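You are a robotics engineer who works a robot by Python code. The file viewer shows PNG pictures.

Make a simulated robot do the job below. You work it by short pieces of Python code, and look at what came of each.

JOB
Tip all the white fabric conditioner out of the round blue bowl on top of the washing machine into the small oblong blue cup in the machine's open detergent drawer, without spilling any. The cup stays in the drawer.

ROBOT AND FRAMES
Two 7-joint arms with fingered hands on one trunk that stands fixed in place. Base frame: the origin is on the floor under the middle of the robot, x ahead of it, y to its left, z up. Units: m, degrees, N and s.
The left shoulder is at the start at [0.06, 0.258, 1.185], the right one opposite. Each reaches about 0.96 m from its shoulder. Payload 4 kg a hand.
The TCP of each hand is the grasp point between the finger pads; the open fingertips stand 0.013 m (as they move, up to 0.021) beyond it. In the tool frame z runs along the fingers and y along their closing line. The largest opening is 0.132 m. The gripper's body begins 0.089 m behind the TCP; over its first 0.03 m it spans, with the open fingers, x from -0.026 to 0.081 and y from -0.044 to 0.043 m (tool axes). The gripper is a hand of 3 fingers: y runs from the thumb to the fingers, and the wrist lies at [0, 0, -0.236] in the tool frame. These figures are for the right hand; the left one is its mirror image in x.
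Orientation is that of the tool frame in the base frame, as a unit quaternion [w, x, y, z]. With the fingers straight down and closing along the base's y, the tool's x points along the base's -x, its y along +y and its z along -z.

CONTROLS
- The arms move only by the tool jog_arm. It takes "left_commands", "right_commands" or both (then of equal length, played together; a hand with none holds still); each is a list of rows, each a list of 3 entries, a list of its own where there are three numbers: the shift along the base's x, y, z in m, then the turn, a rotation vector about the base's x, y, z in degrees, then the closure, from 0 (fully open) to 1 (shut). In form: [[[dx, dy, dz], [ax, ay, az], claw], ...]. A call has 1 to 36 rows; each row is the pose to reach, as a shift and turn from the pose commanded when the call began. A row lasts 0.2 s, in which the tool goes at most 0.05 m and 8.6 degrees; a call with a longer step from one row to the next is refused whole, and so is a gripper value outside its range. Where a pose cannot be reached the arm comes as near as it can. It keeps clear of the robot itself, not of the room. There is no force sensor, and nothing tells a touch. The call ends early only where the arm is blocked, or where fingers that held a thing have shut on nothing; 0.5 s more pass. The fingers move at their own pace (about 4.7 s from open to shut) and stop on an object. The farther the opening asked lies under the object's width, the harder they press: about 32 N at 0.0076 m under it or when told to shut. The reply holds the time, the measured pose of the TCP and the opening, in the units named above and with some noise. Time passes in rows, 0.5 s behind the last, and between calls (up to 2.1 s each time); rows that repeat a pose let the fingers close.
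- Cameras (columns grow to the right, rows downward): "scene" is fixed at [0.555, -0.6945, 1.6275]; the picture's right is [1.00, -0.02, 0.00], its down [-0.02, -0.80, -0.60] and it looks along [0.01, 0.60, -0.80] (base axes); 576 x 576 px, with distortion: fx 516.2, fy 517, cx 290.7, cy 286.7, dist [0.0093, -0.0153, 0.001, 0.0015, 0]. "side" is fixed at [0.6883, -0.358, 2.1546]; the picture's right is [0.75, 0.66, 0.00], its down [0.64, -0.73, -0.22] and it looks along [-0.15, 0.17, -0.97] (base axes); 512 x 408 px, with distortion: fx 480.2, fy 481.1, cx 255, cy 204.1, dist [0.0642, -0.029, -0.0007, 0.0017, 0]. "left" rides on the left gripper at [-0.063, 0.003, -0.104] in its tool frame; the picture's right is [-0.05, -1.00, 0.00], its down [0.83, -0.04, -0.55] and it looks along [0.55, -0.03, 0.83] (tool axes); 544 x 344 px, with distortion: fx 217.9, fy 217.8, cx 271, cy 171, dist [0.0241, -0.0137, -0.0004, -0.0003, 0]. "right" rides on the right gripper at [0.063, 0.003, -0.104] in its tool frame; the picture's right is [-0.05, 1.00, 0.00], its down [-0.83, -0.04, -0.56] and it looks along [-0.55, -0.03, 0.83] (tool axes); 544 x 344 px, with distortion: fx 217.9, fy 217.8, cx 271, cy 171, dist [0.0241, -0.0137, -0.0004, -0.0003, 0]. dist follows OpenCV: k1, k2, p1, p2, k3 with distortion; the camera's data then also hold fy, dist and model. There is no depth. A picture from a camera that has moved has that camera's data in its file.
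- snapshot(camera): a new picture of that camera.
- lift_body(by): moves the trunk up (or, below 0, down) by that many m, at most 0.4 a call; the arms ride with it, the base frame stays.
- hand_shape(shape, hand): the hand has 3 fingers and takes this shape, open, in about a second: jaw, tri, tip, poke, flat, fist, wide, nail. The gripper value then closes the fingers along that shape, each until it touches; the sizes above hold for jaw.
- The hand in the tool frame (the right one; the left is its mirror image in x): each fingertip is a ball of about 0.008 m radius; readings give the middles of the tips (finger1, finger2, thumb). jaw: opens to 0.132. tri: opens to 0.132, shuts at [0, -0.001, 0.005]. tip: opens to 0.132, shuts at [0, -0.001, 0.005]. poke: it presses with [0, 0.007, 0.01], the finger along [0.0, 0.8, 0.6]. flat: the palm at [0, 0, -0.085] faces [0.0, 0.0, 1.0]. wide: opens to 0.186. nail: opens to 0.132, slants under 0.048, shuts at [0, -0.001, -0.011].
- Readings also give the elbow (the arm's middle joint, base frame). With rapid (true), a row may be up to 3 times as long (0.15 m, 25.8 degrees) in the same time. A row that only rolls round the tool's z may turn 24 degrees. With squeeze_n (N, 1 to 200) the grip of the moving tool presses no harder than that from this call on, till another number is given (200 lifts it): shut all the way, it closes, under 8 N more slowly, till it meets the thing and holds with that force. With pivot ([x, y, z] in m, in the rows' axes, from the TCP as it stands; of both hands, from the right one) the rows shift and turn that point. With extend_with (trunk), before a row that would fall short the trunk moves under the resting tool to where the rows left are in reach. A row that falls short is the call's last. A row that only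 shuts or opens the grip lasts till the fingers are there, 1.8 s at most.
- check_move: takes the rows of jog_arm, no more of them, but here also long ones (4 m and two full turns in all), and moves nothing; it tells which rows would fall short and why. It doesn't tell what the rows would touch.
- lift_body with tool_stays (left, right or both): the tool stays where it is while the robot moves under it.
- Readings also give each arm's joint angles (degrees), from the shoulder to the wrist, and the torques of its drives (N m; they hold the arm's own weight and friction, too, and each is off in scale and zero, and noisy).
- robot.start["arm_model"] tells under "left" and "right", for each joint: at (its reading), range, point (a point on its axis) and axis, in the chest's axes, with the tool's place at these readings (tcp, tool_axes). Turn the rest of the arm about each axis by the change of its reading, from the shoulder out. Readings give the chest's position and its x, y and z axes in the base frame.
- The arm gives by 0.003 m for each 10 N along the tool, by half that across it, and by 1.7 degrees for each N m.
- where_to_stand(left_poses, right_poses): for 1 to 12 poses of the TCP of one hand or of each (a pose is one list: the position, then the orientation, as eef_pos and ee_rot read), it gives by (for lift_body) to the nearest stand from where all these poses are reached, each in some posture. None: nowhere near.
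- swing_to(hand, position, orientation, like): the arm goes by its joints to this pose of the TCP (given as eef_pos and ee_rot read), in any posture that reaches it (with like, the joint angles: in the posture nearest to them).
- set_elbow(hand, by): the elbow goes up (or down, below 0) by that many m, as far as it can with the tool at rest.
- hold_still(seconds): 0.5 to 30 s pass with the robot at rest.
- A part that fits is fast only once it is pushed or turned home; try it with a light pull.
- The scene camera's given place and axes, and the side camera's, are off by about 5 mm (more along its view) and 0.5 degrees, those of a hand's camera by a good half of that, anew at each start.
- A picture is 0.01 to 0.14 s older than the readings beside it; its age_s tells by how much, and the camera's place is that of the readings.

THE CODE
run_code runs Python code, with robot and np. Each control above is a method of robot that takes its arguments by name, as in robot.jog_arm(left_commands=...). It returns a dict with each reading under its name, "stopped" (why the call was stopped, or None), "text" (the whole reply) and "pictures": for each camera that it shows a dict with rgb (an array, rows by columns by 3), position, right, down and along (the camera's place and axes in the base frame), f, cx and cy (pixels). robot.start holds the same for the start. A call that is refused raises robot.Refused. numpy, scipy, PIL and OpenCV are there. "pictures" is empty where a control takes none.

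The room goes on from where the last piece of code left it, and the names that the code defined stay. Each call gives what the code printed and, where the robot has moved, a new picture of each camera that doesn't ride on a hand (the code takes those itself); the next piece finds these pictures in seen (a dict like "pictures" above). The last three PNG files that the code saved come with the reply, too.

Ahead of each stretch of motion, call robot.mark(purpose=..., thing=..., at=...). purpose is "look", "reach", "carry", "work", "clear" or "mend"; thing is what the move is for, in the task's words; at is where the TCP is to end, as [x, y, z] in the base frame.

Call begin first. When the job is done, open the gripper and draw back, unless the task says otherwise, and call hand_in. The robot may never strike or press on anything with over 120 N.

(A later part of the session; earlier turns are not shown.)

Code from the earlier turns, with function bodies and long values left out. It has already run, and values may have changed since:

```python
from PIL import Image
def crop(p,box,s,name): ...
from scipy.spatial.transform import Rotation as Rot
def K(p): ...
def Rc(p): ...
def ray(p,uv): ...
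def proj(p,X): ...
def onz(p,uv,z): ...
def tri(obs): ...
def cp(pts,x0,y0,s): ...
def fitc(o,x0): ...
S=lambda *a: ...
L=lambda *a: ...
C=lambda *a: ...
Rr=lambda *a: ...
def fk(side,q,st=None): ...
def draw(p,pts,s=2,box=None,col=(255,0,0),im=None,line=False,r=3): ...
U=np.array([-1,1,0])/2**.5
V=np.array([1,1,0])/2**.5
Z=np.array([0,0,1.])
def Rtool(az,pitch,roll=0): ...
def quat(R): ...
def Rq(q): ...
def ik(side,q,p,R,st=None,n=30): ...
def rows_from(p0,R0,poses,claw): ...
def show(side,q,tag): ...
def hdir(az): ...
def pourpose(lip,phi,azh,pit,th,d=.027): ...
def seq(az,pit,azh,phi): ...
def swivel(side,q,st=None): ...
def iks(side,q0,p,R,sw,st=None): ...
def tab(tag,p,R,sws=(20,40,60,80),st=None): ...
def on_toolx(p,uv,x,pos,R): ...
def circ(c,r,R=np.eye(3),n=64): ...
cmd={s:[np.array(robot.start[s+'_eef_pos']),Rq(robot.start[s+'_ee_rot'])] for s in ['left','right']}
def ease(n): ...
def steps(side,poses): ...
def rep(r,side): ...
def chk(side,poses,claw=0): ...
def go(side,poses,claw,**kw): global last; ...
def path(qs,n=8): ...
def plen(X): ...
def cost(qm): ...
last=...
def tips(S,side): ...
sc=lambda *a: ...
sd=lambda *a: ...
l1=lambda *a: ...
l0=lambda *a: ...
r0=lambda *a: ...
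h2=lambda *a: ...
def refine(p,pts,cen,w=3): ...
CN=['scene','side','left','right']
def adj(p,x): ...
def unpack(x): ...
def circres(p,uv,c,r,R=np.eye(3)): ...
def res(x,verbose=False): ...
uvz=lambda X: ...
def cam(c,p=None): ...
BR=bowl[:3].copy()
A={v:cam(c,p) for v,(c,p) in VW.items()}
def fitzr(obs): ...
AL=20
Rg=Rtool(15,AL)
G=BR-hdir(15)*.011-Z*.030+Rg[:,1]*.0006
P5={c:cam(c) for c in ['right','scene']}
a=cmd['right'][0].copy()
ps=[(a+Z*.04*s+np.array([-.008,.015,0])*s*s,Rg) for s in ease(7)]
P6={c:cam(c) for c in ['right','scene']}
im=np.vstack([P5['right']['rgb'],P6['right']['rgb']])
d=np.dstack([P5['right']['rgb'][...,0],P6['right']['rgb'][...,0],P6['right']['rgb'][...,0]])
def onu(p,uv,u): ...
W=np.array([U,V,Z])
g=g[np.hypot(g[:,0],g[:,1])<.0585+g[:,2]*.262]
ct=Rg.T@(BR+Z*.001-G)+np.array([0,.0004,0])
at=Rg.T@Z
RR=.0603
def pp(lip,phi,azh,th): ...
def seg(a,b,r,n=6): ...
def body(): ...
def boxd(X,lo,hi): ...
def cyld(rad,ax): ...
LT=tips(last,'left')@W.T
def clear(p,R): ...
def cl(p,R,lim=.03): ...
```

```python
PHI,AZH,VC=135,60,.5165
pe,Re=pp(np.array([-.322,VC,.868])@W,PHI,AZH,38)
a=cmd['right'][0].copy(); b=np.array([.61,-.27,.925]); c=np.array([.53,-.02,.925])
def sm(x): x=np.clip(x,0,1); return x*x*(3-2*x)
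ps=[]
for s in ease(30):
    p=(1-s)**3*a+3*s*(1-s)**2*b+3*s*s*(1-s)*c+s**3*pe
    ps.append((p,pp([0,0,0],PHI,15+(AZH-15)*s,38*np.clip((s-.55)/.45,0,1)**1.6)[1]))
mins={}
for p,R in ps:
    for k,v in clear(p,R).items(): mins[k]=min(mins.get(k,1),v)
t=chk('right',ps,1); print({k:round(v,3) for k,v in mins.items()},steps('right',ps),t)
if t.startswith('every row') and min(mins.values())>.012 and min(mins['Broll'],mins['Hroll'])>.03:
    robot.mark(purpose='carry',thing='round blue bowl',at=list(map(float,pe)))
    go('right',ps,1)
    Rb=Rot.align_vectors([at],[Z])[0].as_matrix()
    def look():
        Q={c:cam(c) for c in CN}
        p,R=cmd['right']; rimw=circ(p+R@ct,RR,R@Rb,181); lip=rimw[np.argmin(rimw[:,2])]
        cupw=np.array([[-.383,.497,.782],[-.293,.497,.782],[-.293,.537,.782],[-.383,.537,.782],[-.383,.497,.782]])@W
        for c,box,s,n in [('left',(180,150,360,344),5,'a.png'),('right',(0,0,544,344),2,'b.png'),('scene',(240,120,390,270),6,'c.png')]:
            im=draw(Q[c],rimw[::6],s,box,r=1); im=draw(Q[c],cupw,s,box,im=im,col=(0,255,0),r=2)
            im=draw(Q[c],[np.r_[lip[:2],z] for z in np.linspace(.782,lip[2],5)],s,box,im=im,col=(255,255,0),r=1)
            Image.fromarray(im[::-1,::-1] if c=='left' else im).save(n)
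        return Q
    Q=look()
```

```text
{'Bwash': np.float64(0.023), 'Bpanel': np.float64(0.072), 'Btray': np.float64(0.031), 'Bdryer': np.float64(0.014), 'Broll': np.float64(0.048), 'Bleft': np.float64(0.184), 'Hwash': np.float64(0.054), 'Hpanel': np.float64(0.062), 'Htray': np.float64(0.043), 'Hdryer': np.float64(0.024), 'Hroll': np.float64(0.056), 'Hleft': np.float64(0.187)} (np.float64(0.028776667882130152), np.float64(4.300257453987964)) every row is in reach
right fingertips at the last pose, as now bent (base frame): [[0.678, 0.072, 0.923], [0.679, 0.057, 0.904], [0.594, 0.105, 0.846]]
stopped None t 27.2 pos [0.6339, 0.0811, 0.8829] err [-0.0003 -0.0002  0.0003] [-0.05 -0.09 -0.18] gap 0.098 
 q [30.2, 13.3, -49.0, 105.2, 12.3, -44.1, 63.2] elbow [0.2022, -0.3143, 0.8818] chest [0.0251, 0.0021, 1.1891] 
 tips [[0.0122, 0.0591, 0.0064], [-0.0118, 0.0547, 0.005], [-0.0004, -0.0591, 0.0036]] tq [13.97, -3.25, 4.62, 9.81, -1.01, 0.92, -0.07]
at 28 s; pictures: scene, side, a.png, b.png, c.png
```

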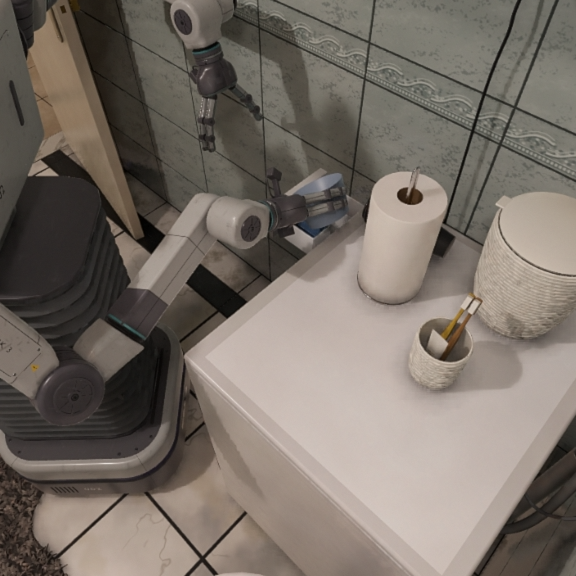

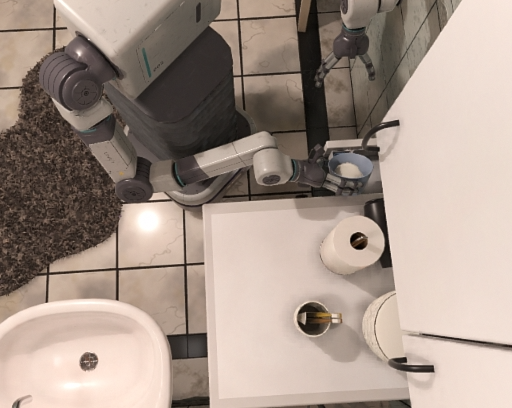

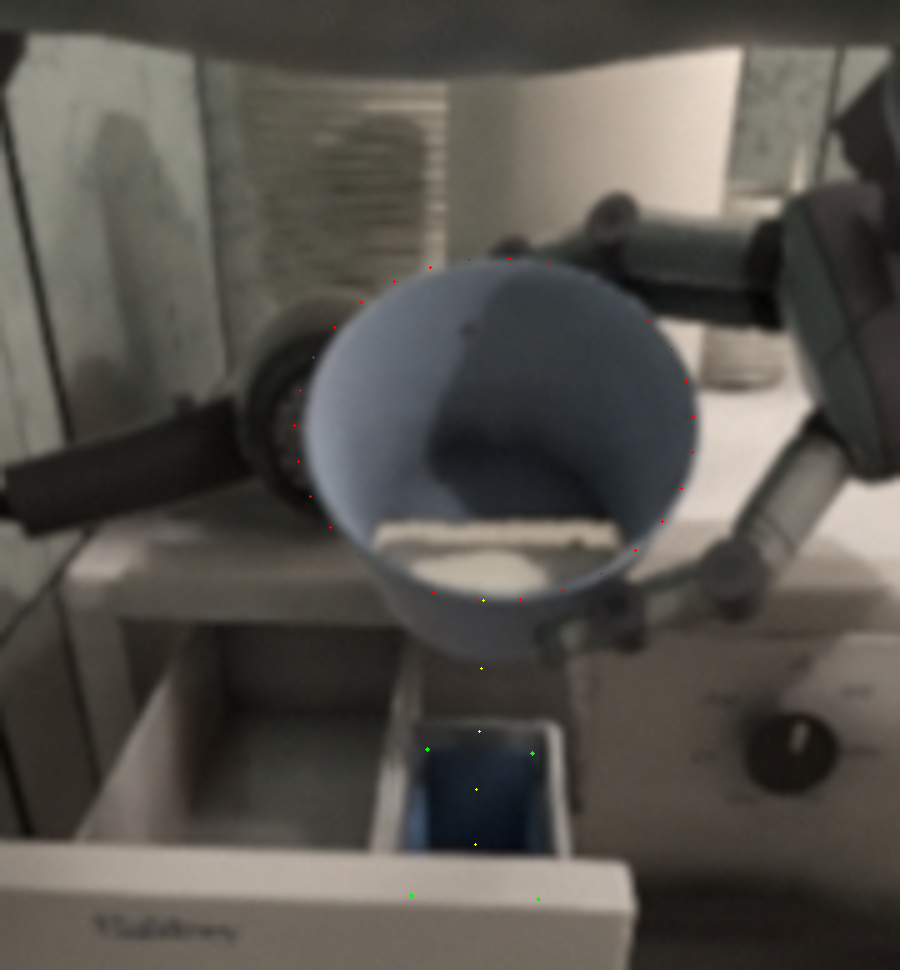

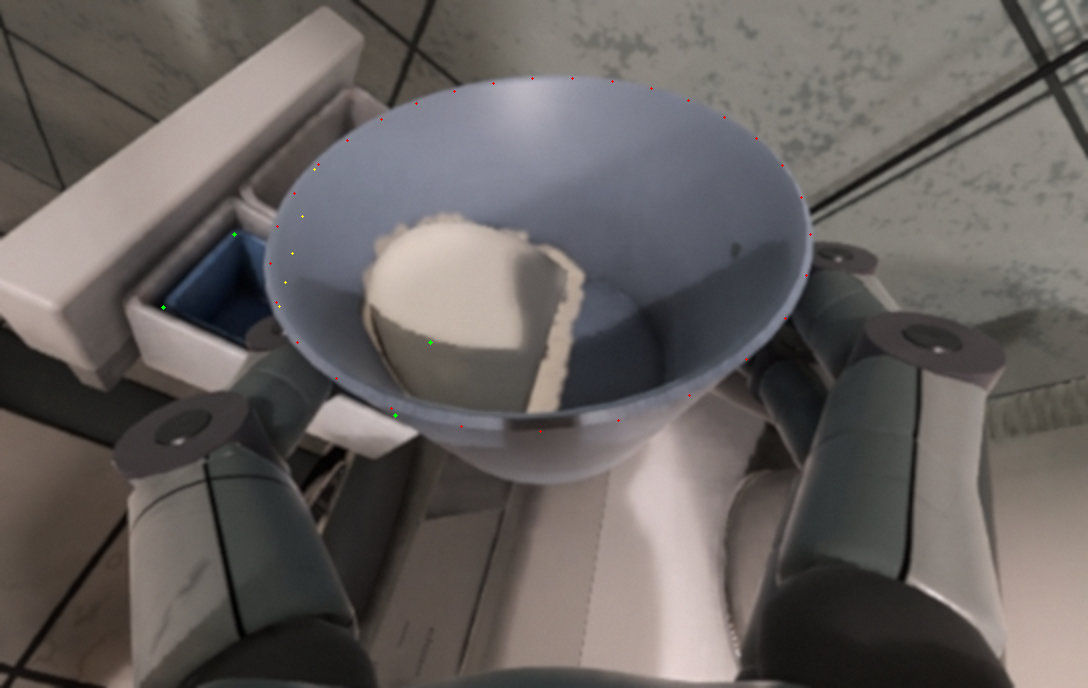

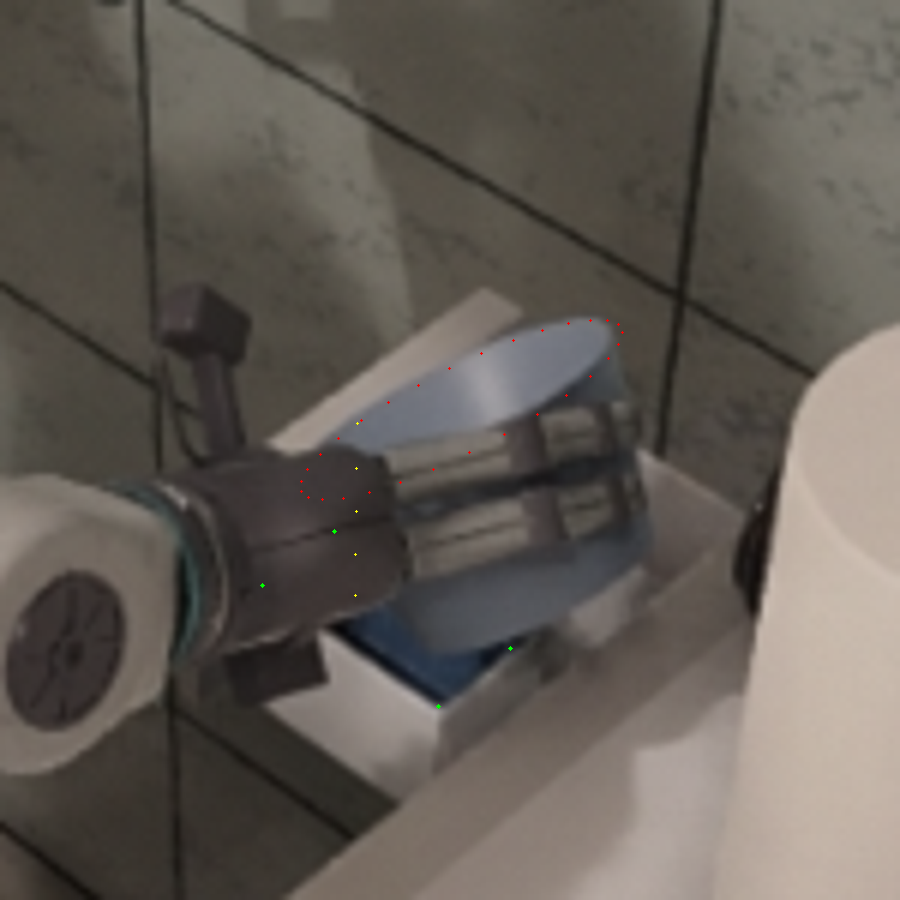

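```python
p,R=cmd['right']; c0=p+R@ct; ax=R@at
def onwall(pc,uv):
    d=ray(pc,uv); t=np.arange(.08,.25,.0002); X=pc['position']+t[:,None]*d-c0; h=X@ax; r=np.linalg.norm(X-h[:,None]*ax,axis=1)
    ins=(r<.0585+h*.262)&(h>-.0655)&(h<0); i=np.where(ins)[0][-1]; return uvz(X[i]+c0),h[i]
for uv in [(366,290),(378,245),(440,216),(520,232),(370,335),(400,390),(575,320),(565,380)]:
    print(uv,onwall(Q['right'],h2(*uv)))
zz=.868-(g[:,0]-RR)*np.sin(np.radians(38))+g[:,2]*np.cos(np.radians(38))
print([(l,round((zz<l).sum()/1000)) for l in [.848,.85,.852,.854,.856,.858]])
TH=[38,45,51,58,66,75,85,100,110]; UU=[-.322,-.330,-.335,-.337,-.339,-.341,-.343,-.344,-.344]; ZZ=[.868,.853,.843,.838,.833,.828,.823,.819,.819]
from scipy.interpolate import PchipInterpolator as PI
VC=.519
def ppt(th): return pp(np.array([PI(TH,UU)(th),np.interp(th,[38,46],[.5165,VC]),PI(TH,ZZ)(th)])@W,PHI,AZH,th)
for th in TH: print(th,cl(*ppt(th)))
print(chk('right',[ppt(th) for th in range(40,111,4)],1))
```

```text
(366, 290) (array([-0.348 ,  0.5022,  0.8529]), np.float64(-0.02793323908520931))
(378, 245) (array([-0.3441,  0.518 ,  0.8534]), np.float64(-0.025063608276871464))
(440, 216) (array([-0.3554,  0.5424,  0.8537]), np.float64(-0.03180188057809145))
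(520, 232) (array([-0.3835,  0.5578,  0.8551]), np.float64(-0.04804464398799403))
(370, 335) (array([-0.3551,  0.489 ,  0.855 ]), np.float64(-0.030604568625711127))
(400, 390) (array([-0.3682,  0.4764,  0.8601]), np.float64(-0.03468384549366516))
(575, 320) (array([-0.4154,  0.5328,  0.858 ]), np.float64(-0.06539835694158806))
(565, 380) (array([-0.4168,  0.5062,  0.859 ]), np.float64(-0.06545599098842905))
[(0.848, 28), (0.85, 35), (0.852, 43), (0.854, 52), (0.856, 62), (0.858, 73)]
38 {'Bwash': 23, 'Bdryer': 14, 'Hdryer': 24}
45 {'Bwash': 14, 'Btray': 22, 'Bdryer': 7, 'Hdryer': 21}
51 {'Bwash': 9, 'Btray': 19, 'Bdryer': 5, 'Htray': 24, 'Hdryer': 22}
58 {'Bwash': 10, 'Btray': 22, 'Bdryer': 8, 'Htray': 23, 'Hdryer': 29}
66 {'Bwash': 11, 'Btray': 26, 'Bdryer': 15, 'Htray': 22}
75 {'Bwash': 13, 'Bdryer': 25, 'Htray': 22}
85 {'Bwash': 14, 'Htray': 22}
100 {'Bwash': 21, 'Btray': 27, 'Htray': 25}
110 {'Btray': 27, 'Htray': 29}
every row is in reach
right fingertips at the last pose, as now bent (base frame): [[0.609, 0.145, 0.938], [0.617, 0.122, 0.942], [0.615, 0.087, 0.834]]
at 28 s; pictures: scene, side
```

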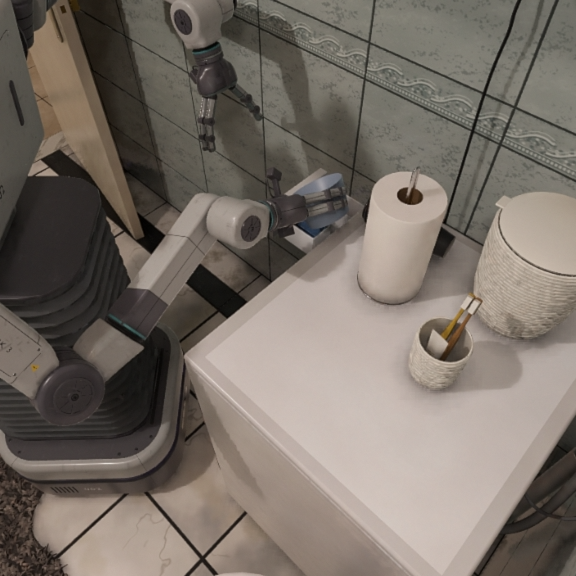

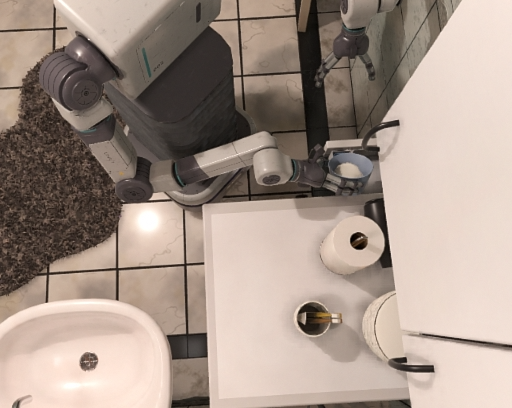

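```python
UU=[-.322,-.328,-.333,-.336,-.339,-.341,-.343,-.344,-.344]
ths=[38.7,40.2,42.2,44.3,46.3,48.1,49.7,51.1,52.3,53.3,54.2,55,55.7,56.4,57]
robot.mark(purpose='work',thing='pour the fabric conditioner from the bowl into the blue cup',at=list(map(float,ppt(100)[0])))
go('right',[ppt(t) for t in ths],1)
Q=look(); Q57=Q
```

```text
stopped None t 31.2 pos [0.64, 0.0801, 0.8742] err [ 0.0004  0.0007 -0.0007] [ 0.02  0.16 -0.1 ] gap 0.098 
 q [29.3, 12.2, -52.2, 101.7, -4.1, -41.8, 58.5] elbow [0.1958, -0.305, 0.8733] chest [0.0249, 0.0022, 1.1891] 
 tips [[0.0122, 0.0591, 0.0064], [-0.0118, 0.0547, 0.005], [-0.0004, -0.0591, 0.0036]] tq [13.59, -3.07, 4.55, 9.79, -1.08, 0.92, -0.08]
at 32 s; pictures: scene, side, a.png, b.png, c.png
```

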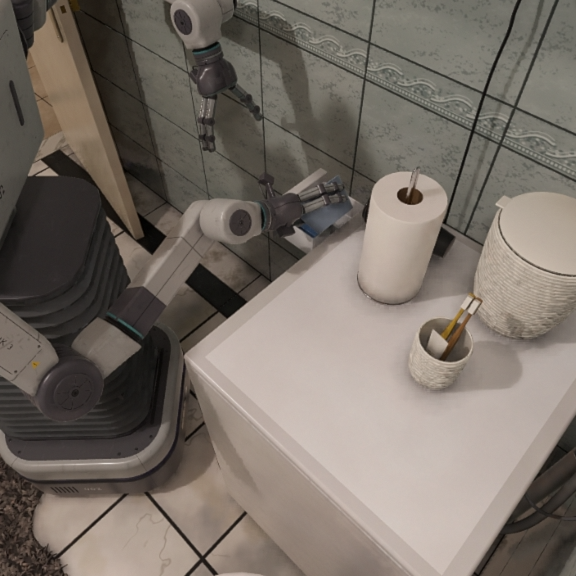

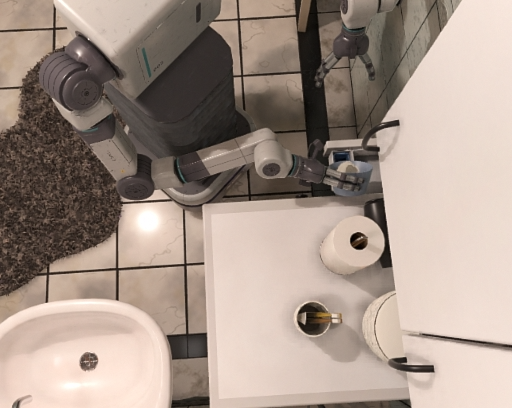

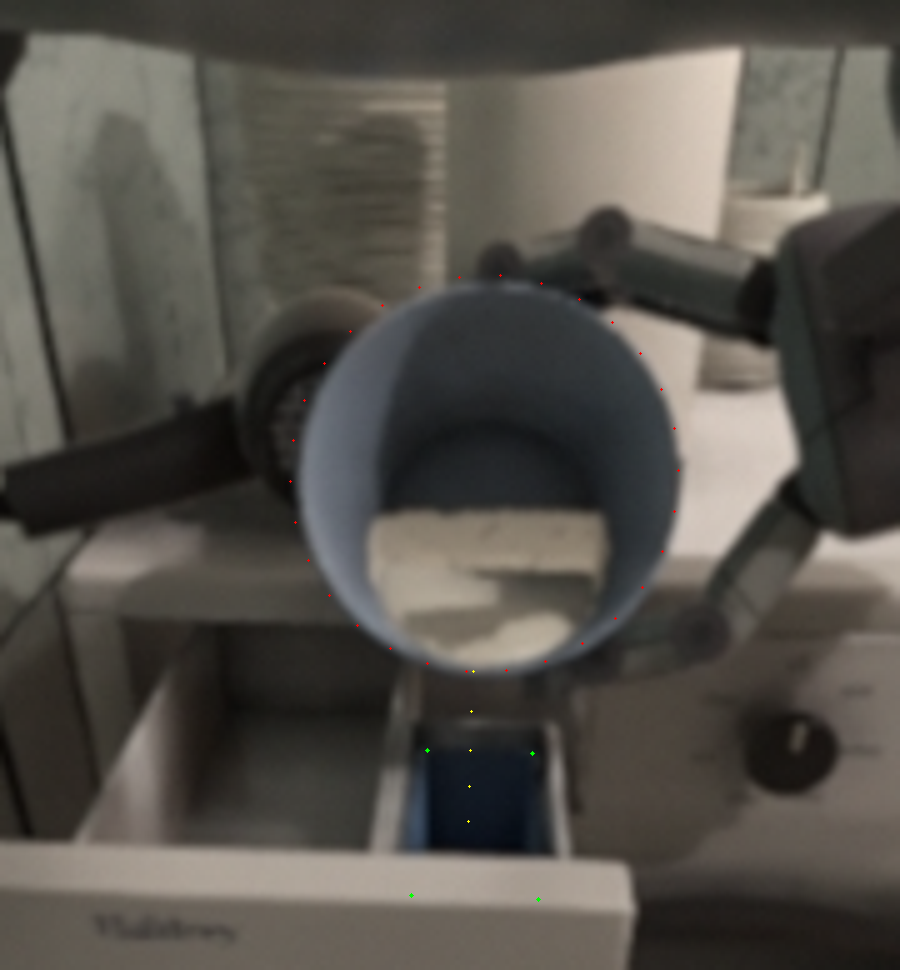

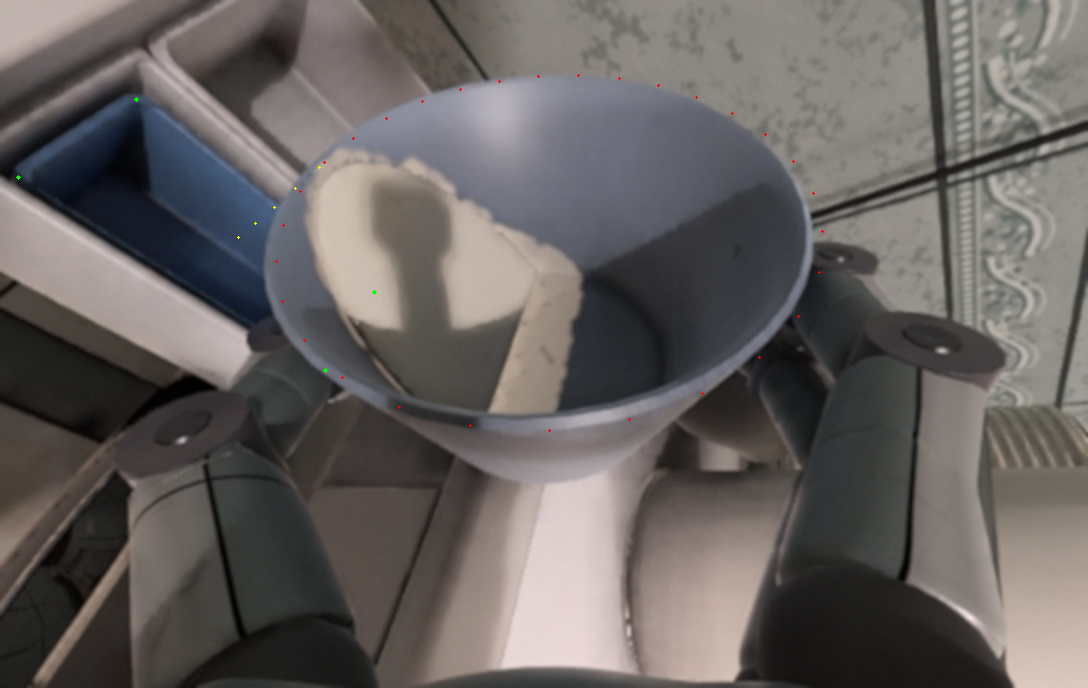

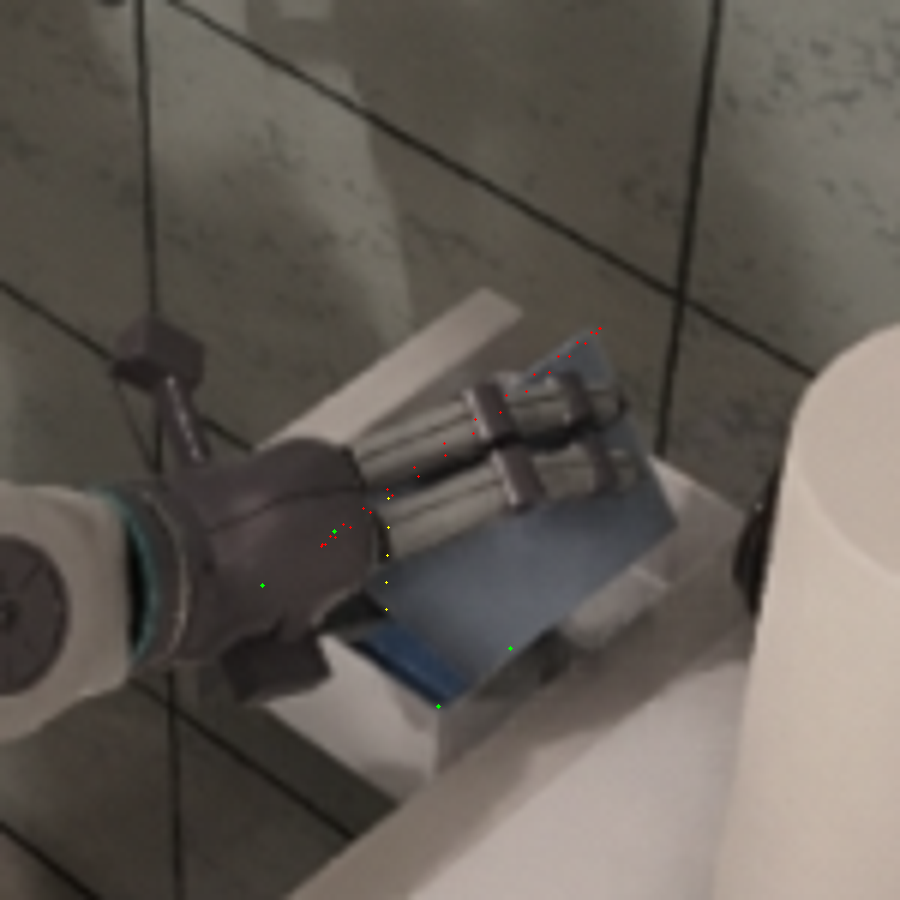

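```python
go('right',[ppt(t) for t in np.linspace(57,62,11)[1:]],1)
Q=look(); Q62=Q
```

```text
stopped None t 34.0 pos [0.639, 0.081, 0.8764] err [ 0.0004  0.0006 -0.0004] [-0.11  0.27 -0.06] gap 0.098 
 q [29.1, 11.7, -53.1, 101.2, -8.7, -42.1, 57.3] elbow [0.1955, -0.3012, 0.8767] chest [0.0249, 0.0022, 1.1891] 
 tips [[0.0122, 0.0591, 0.0064], [-0.0118, 0.0547, 0.005], [-0.0004, -0.0591, 0.0036]] tq [13.9, -4.13, 3.95, 9.63, -1.04, 0.69, -0.13]
at 35 s; pictures: scene, side, a.png, b.png, c.png
```

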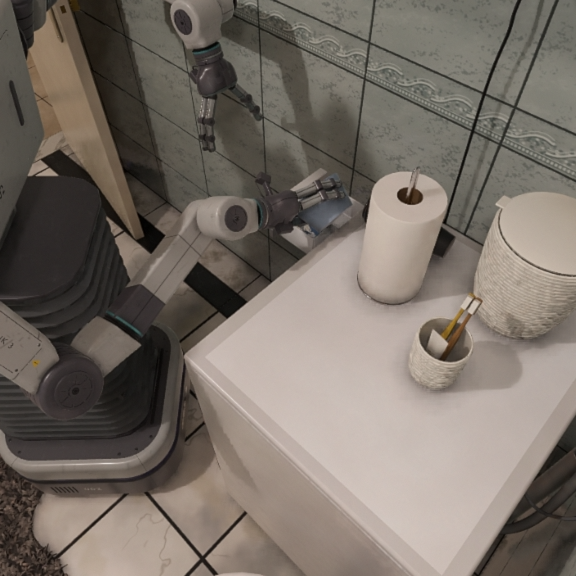

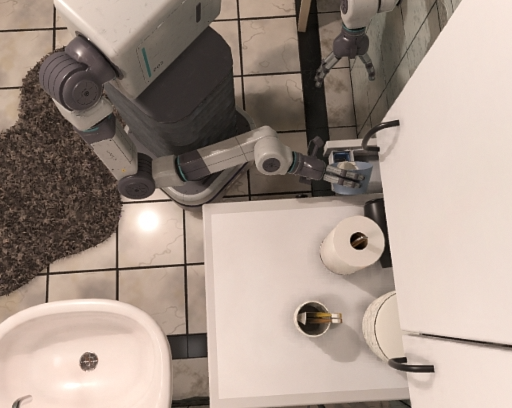

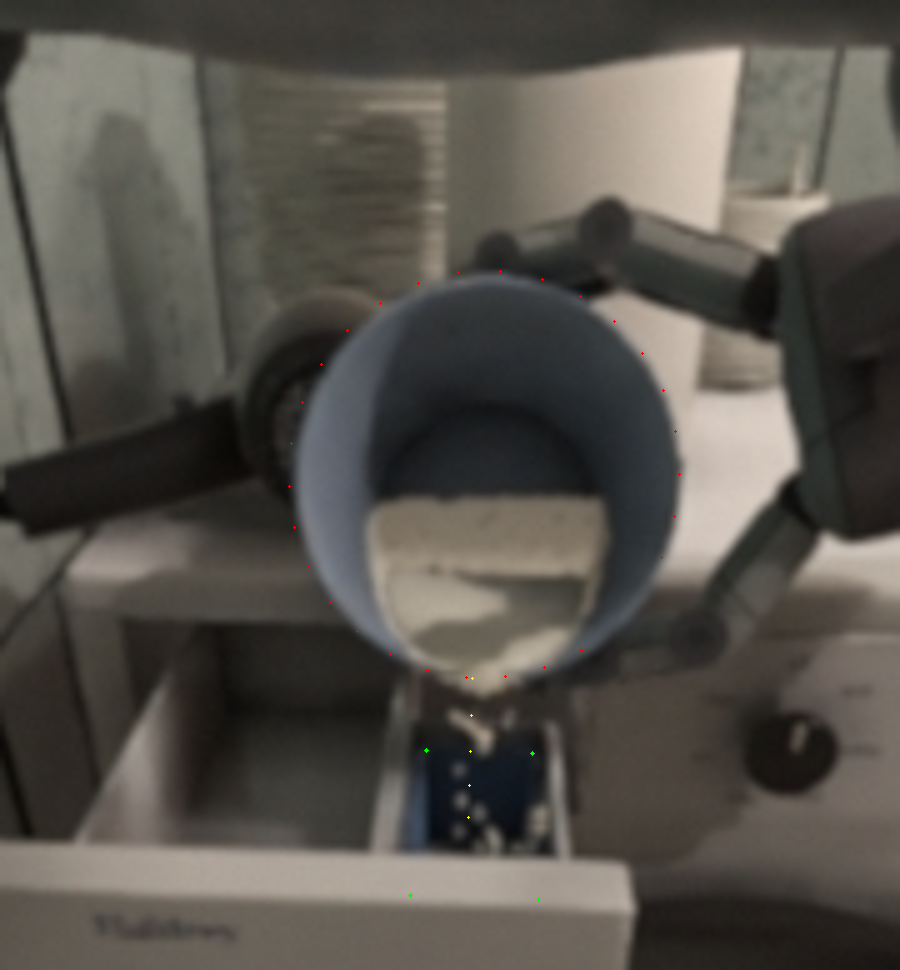

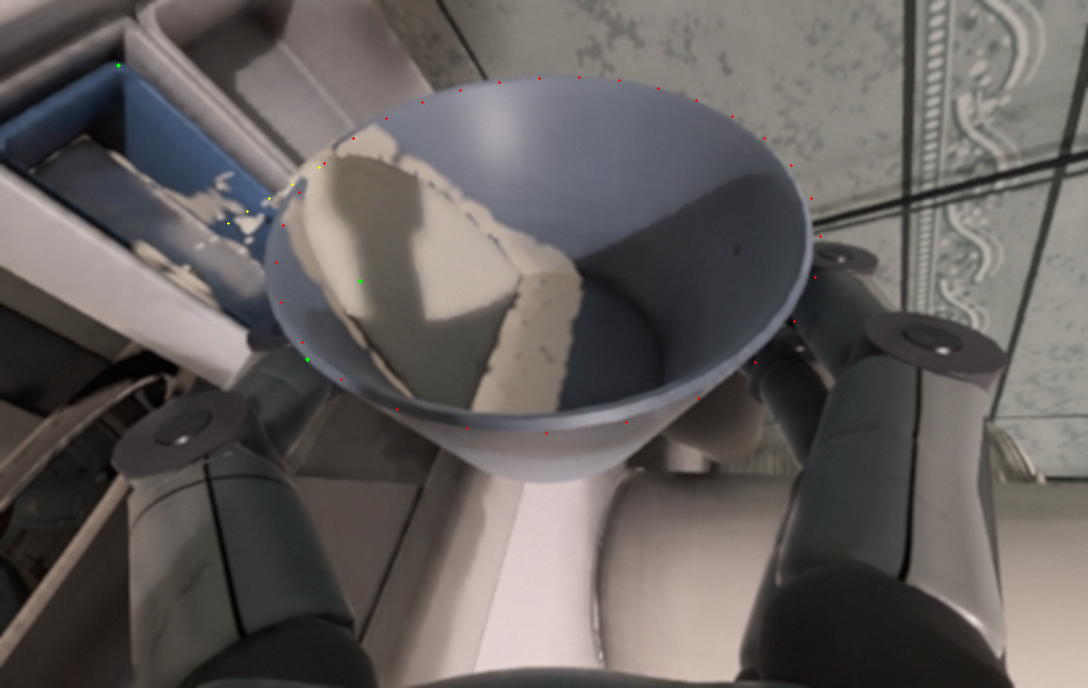

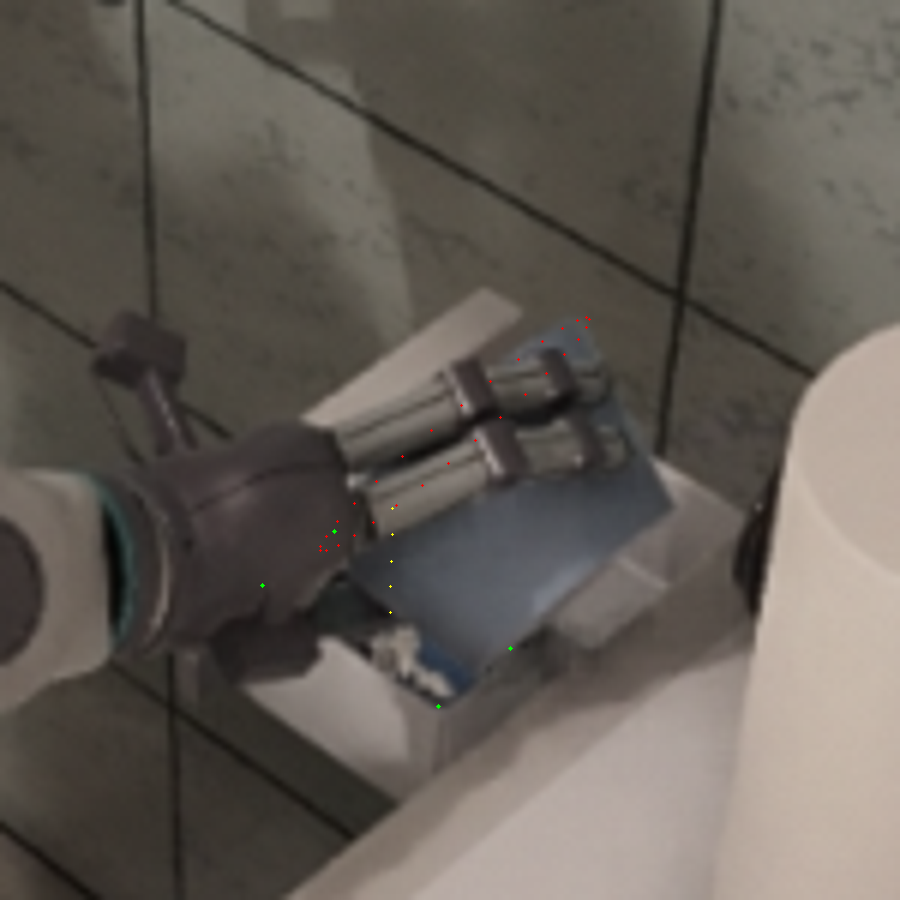

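```python
Qb={c:cam(c) for c in CN}
def cr(p,box,s,flip=False,gain=1):
    im=Image.fromarray(p['rgb']).crop(box); im=np.array(im.resize((im.width*s,im.height*s),Image.BICUBIC)); im=np.clip(im*float(gain),0,255).astype(np.uint8)
    return im[::-1,::-1] if flip else im
Image.fromarray(np.hstack([cr(q['left'],(230,165,295,230),9,True,1.6) for q in (Q62,Qb)])).save('a.png')
Image.fromarray(np.vstack([cr(q['right'],(0,30,220,180),4,gain=1.3) for q in (Q62,Qb)])).save('b.png')
Image.fromarray(np.vstack([np.hstack([cr(q['scene'],(280,200,340,255),9,gain=1.3) for q in (Q62,Qb)]),np.hstack([cr(q['side'],(315,135,375,190),9) for q in (Q62,Qb)])])).save('c.png')
print((onz(Q62['right'],cp([(133,243),(175,268),(218,305)],0,0,2),.782)@W.T))
print((onz(Q62['scene'],cp([(378,640),(405,640),(400,670),(450,692)],240,120,6),.782)@W.T))
print('thumb',uvz(tips(last,'right')[2]))
```

```text
[[-0.3255  0.4967  0.782 ]
 [-0.3363  0.4976  0.782 ]
 [-0.3508  0.4955  0.782 ]]
[[-0.3445  0.5062  0.782 ]
 [-0.3518  0.5131  0.782 ]
 [-0.3607  0.5006  0.782 ]
 [-0.3816  0.5051  0.782 ]]
thumb [-0.3687  0.4967  0.8246]
at 38 s; pictures: a.png, b.png, c.png
```

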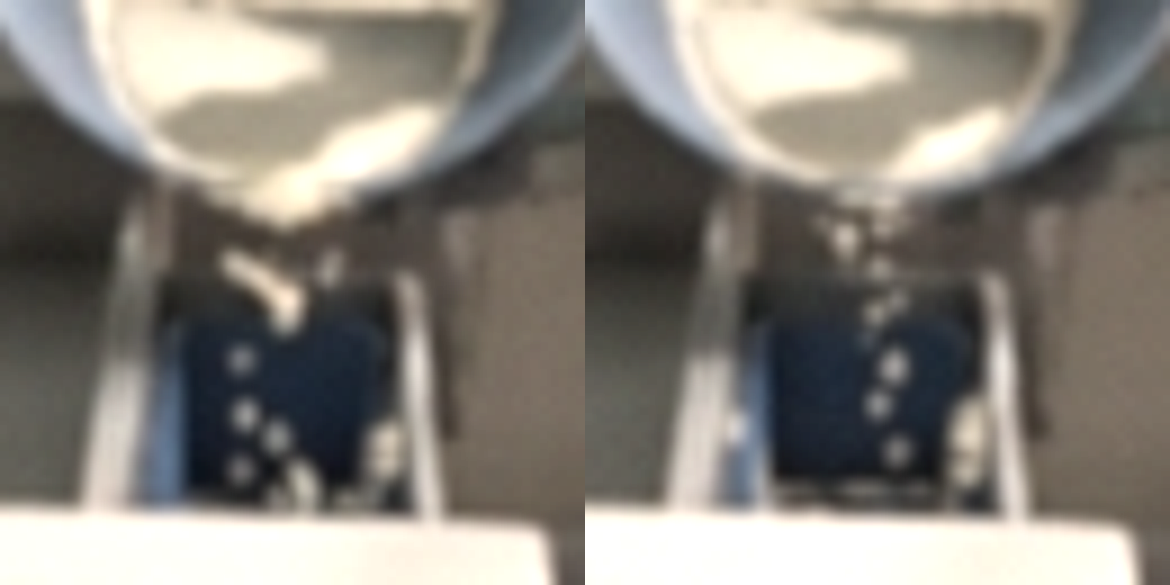

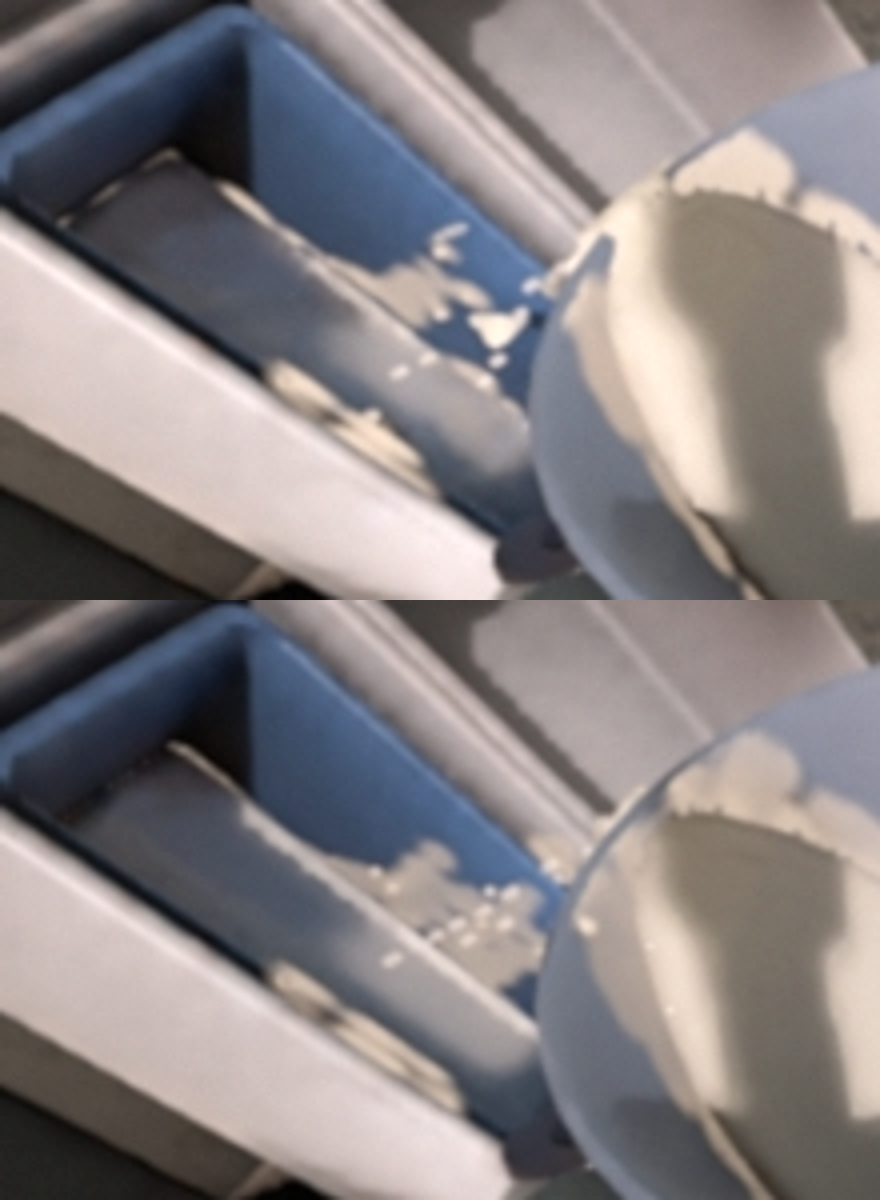

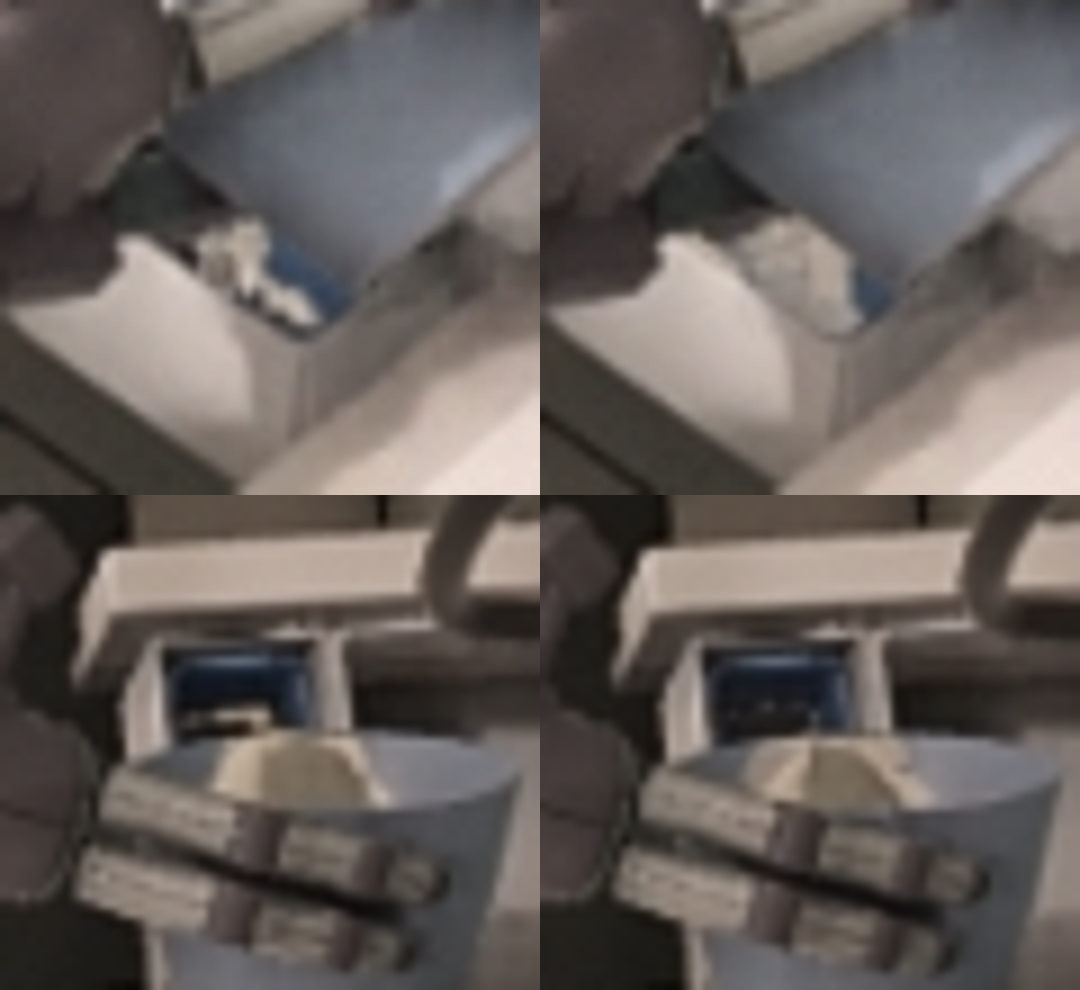

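```python
l62=np.array([PI(TH,UU)(62),VC,PI(TH,ZZ)(62)]); print(l62)
TH2=[62,64,66,70,75,85,100,115]; UU2=[l62[0],-.330,-.330,-.332,-.335,-.338,-.341,-.342]; ZZ2=[l62[2],.827,.823,.820,.817,.812,.809,.809]
VC=.5212
def ppt(th): return pp(np.array([PI(TH2,UU2)(th),np.interp(th,[62,63],[.519,VC]),PI(TH2,ZZ2)(th)])@W,PHI,AZH,th)
for th in TH2: print(th,cl(*ppt(th)))
def shots(): return {c:cam(c) for c in ['left','right']}
def sheet(QQ):
    Image.fromarray(np.hstack([cr(q['left'],(230,165,295,260),6 if len(QQ)>2 else 8,True,1.5) for q in QQ])).save('a.png')
    Image.fromarray(np.vstack([cr(q['right'],(0,0,340,210),3 if len(QQ)<3 else 2,gain=1.2) for q in QQ])).save('b.png')
QQ=[]
for a_,b_ in [(62,64),(64,66)]:
    go('right',[ppt(t) for t in np.linspace(a_,b_,21)[1:]],1); QQ.append(shots())
sheet(QQ)
```

```text
[-0.3376  0.519   0.8354]
62 {'Bwash': 11, 'Btray': 24, 'Bdryer': 12, 'Htray': 22}
64 {'Bwash': 16, 'Btray': 18, 'Bdryer': 20, 'Htray': 15}
66 {'Bwash': 16, 'Btray': 16, 'Bdryer': 22, 'Htray': 12}
70 {'Bwash': 16, 'Btray': 18, 'Bdryer': 25, 'Htray': 11}
75 {'Bwash': 16, 'Btray': 21, 'Bdryer': 29, 'Htray': 11}
85 {'Bwash': 18, 'Btray': 20, 'Htray': 11}
100 {'Bwash': 21, 'Btray': 17, 'Htray': 14}
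115 {'Btray': 17, 'Htray': 21}
stopped None t 44.3 pos [0.6326, 0.0886, 0.8693] err [-0.0011  0.0002 -0.001 ] [ 0.01 -0.07  0.09] gap 0.0989 
 q [28.3, 11.2, -54.2, 100.1, -12.7, -41.1, 58.5] elbow [0.1925, -0.2968, 0.8726] chest [0.0247, 0.0022, 1.1895] 
 tips [[0.0122, 0.0591, 0.0064], [-0.0118, 0.055, 0.0048], [-0.0006, -0.0582, 0.0048]] tq [13.66, -3.49, 4.03, 9.49, -0.95, 0.8, -0.13]
stopped None t 49.0 pos [0.6334, 0.0894, 0.868] err [ 0.0007 -0.0001 -0.0003] [-0.16  0.03 -0.01] gap 0.0989 
 q [28.0, 10.8, -54.5, 99.3, -14.9, -40.6, 58.1] elbow [0.1904, -0.2966, 0.8724] chest [0.0247, 0.0022, 1.1895] 
 tips [[0.0122, 0.0591, 0.0064], [-0.0118, 0.055, 0.0048], [-0.0006, -0.0582, 0.0048]] tq [13.03, -4.55, 4.16, 9.73, -1.11, 0.78, -0.05]
at 49 s; pictures: scene, side, a.png, b.png
```

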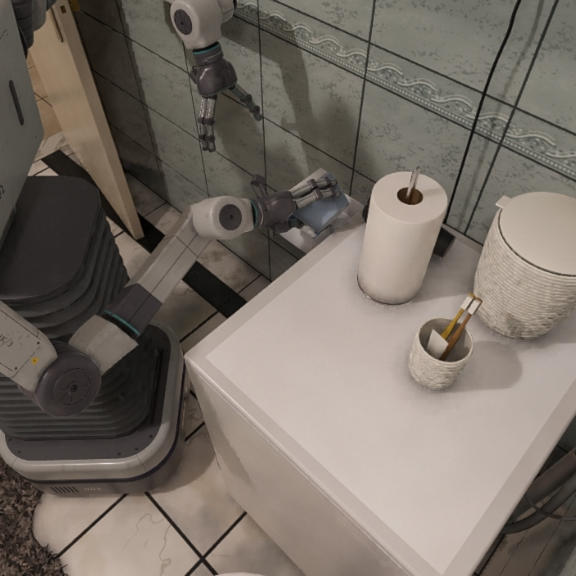

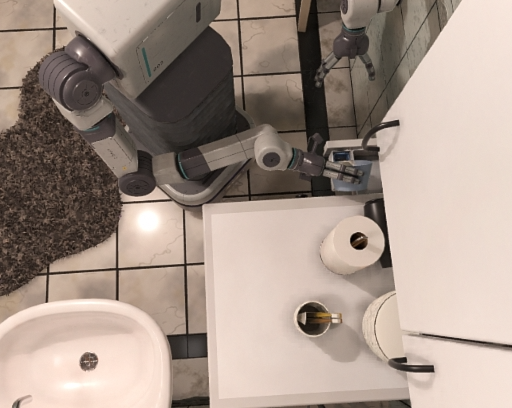

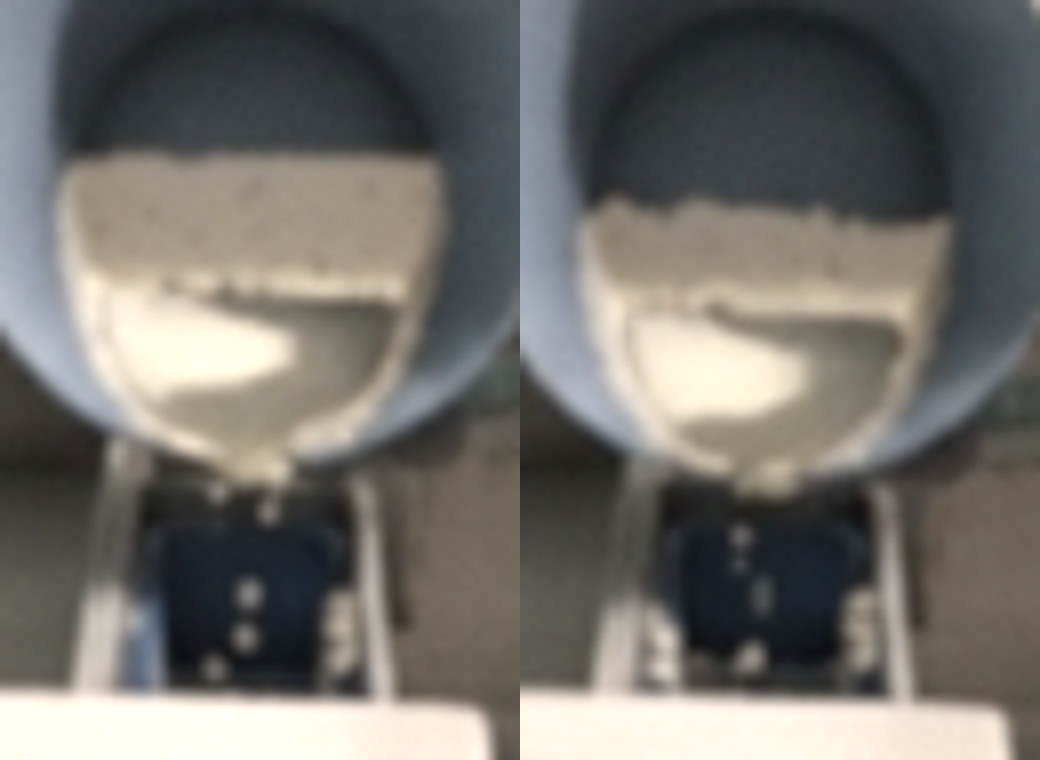

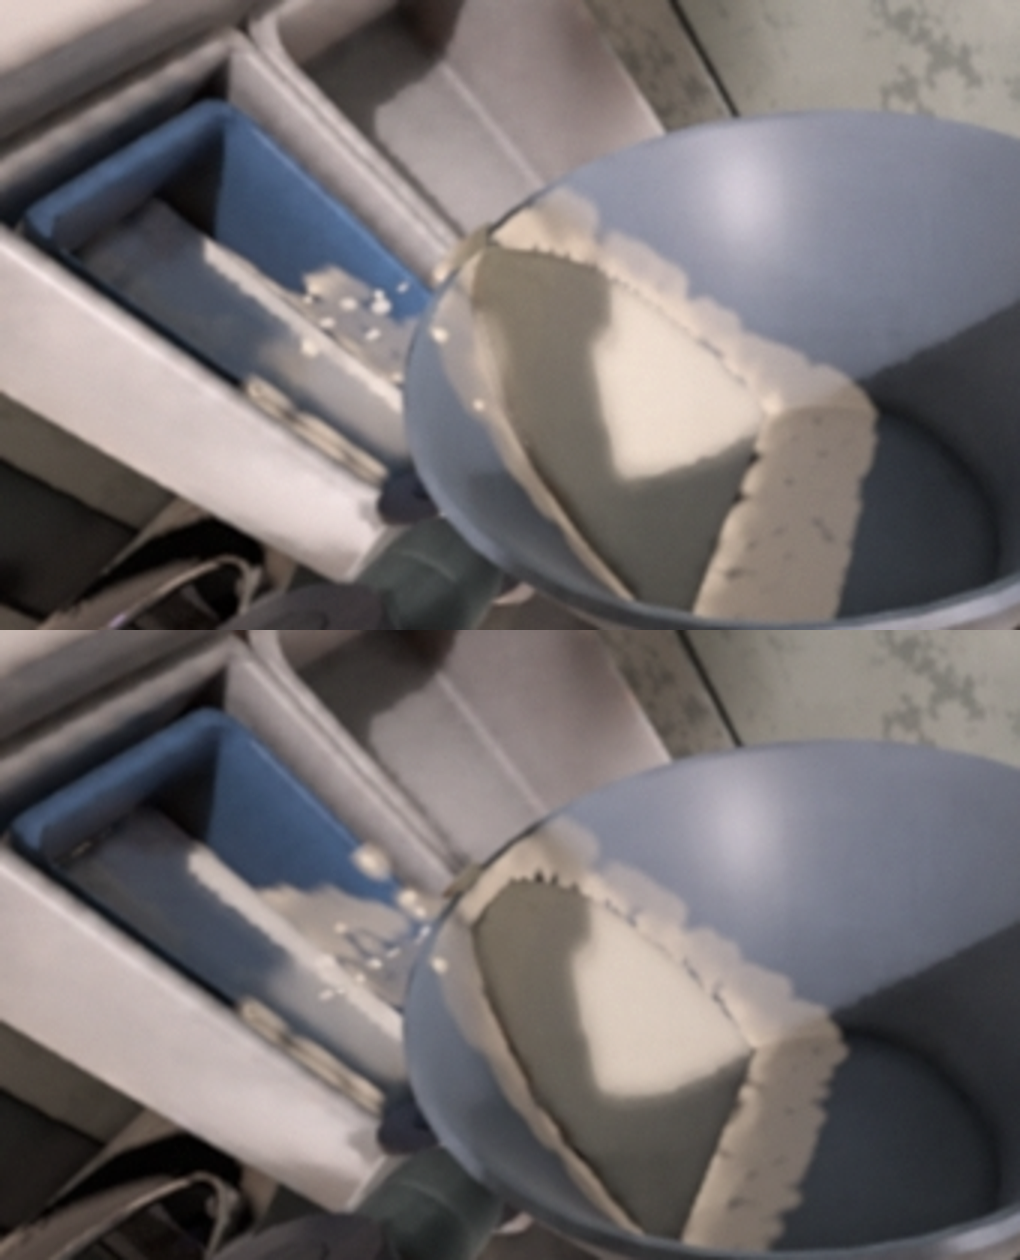

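```python
VC=.5208
QQ=[]
for a_,b_ in [(66,69),(69,72.5)]:
    go('right',[ppt(t) for t in np.linspace(a_,b_,37)[1:]],1); QQ.append(shots())
sheet(QQ)
```

```text
stopped None t 59.2 pos [0.6306, 0.0904, 0.8675] err [-0.001   0.0005 -0.0012] [-0.2   0.33 -0.02] gap 0.0983 
 q [27.7, 10.4, -54.9, 98.8, -17.6, -40.7, 57.5] elbow [0.1864, -0.2949, 0.8687] chest [0.0246, 0.0023, 1.1895] 
 tips [[0.0122, 0.0591, 0.0064], [-0.0126, 0.0543, 0.0049], [-0.0002, -0.0594, 0.0038]] tq [13.55, -3.8, 3.82, 9.99, -1.02, 0.61, -0.08]
stopped None t 66.9 pos [0.6308, 0.0906, 0.87] err [-0.0002  0.0001  0.0005] [-0.03  0.14 -0.04] gap 0.0983 
 q [27.3, 10.2, -55.1, 98.3, -21.0, -40.3, 56.8] elbow [0.186, -0.2926, 0.8682] chest [0.0246, 0.0023, 1.1895] 
 tips [[0.0122, 0.0591, 0.0064], [-0.0126, 0.0543, 0.0049], [-0.0002, -0.0594, 0.0038]] tq [12.97, -4.62, 3.77, 9.83, -1.0, 0.6, -0.09]
at 67 s; pictures: scene, side, a.png, b.png
```

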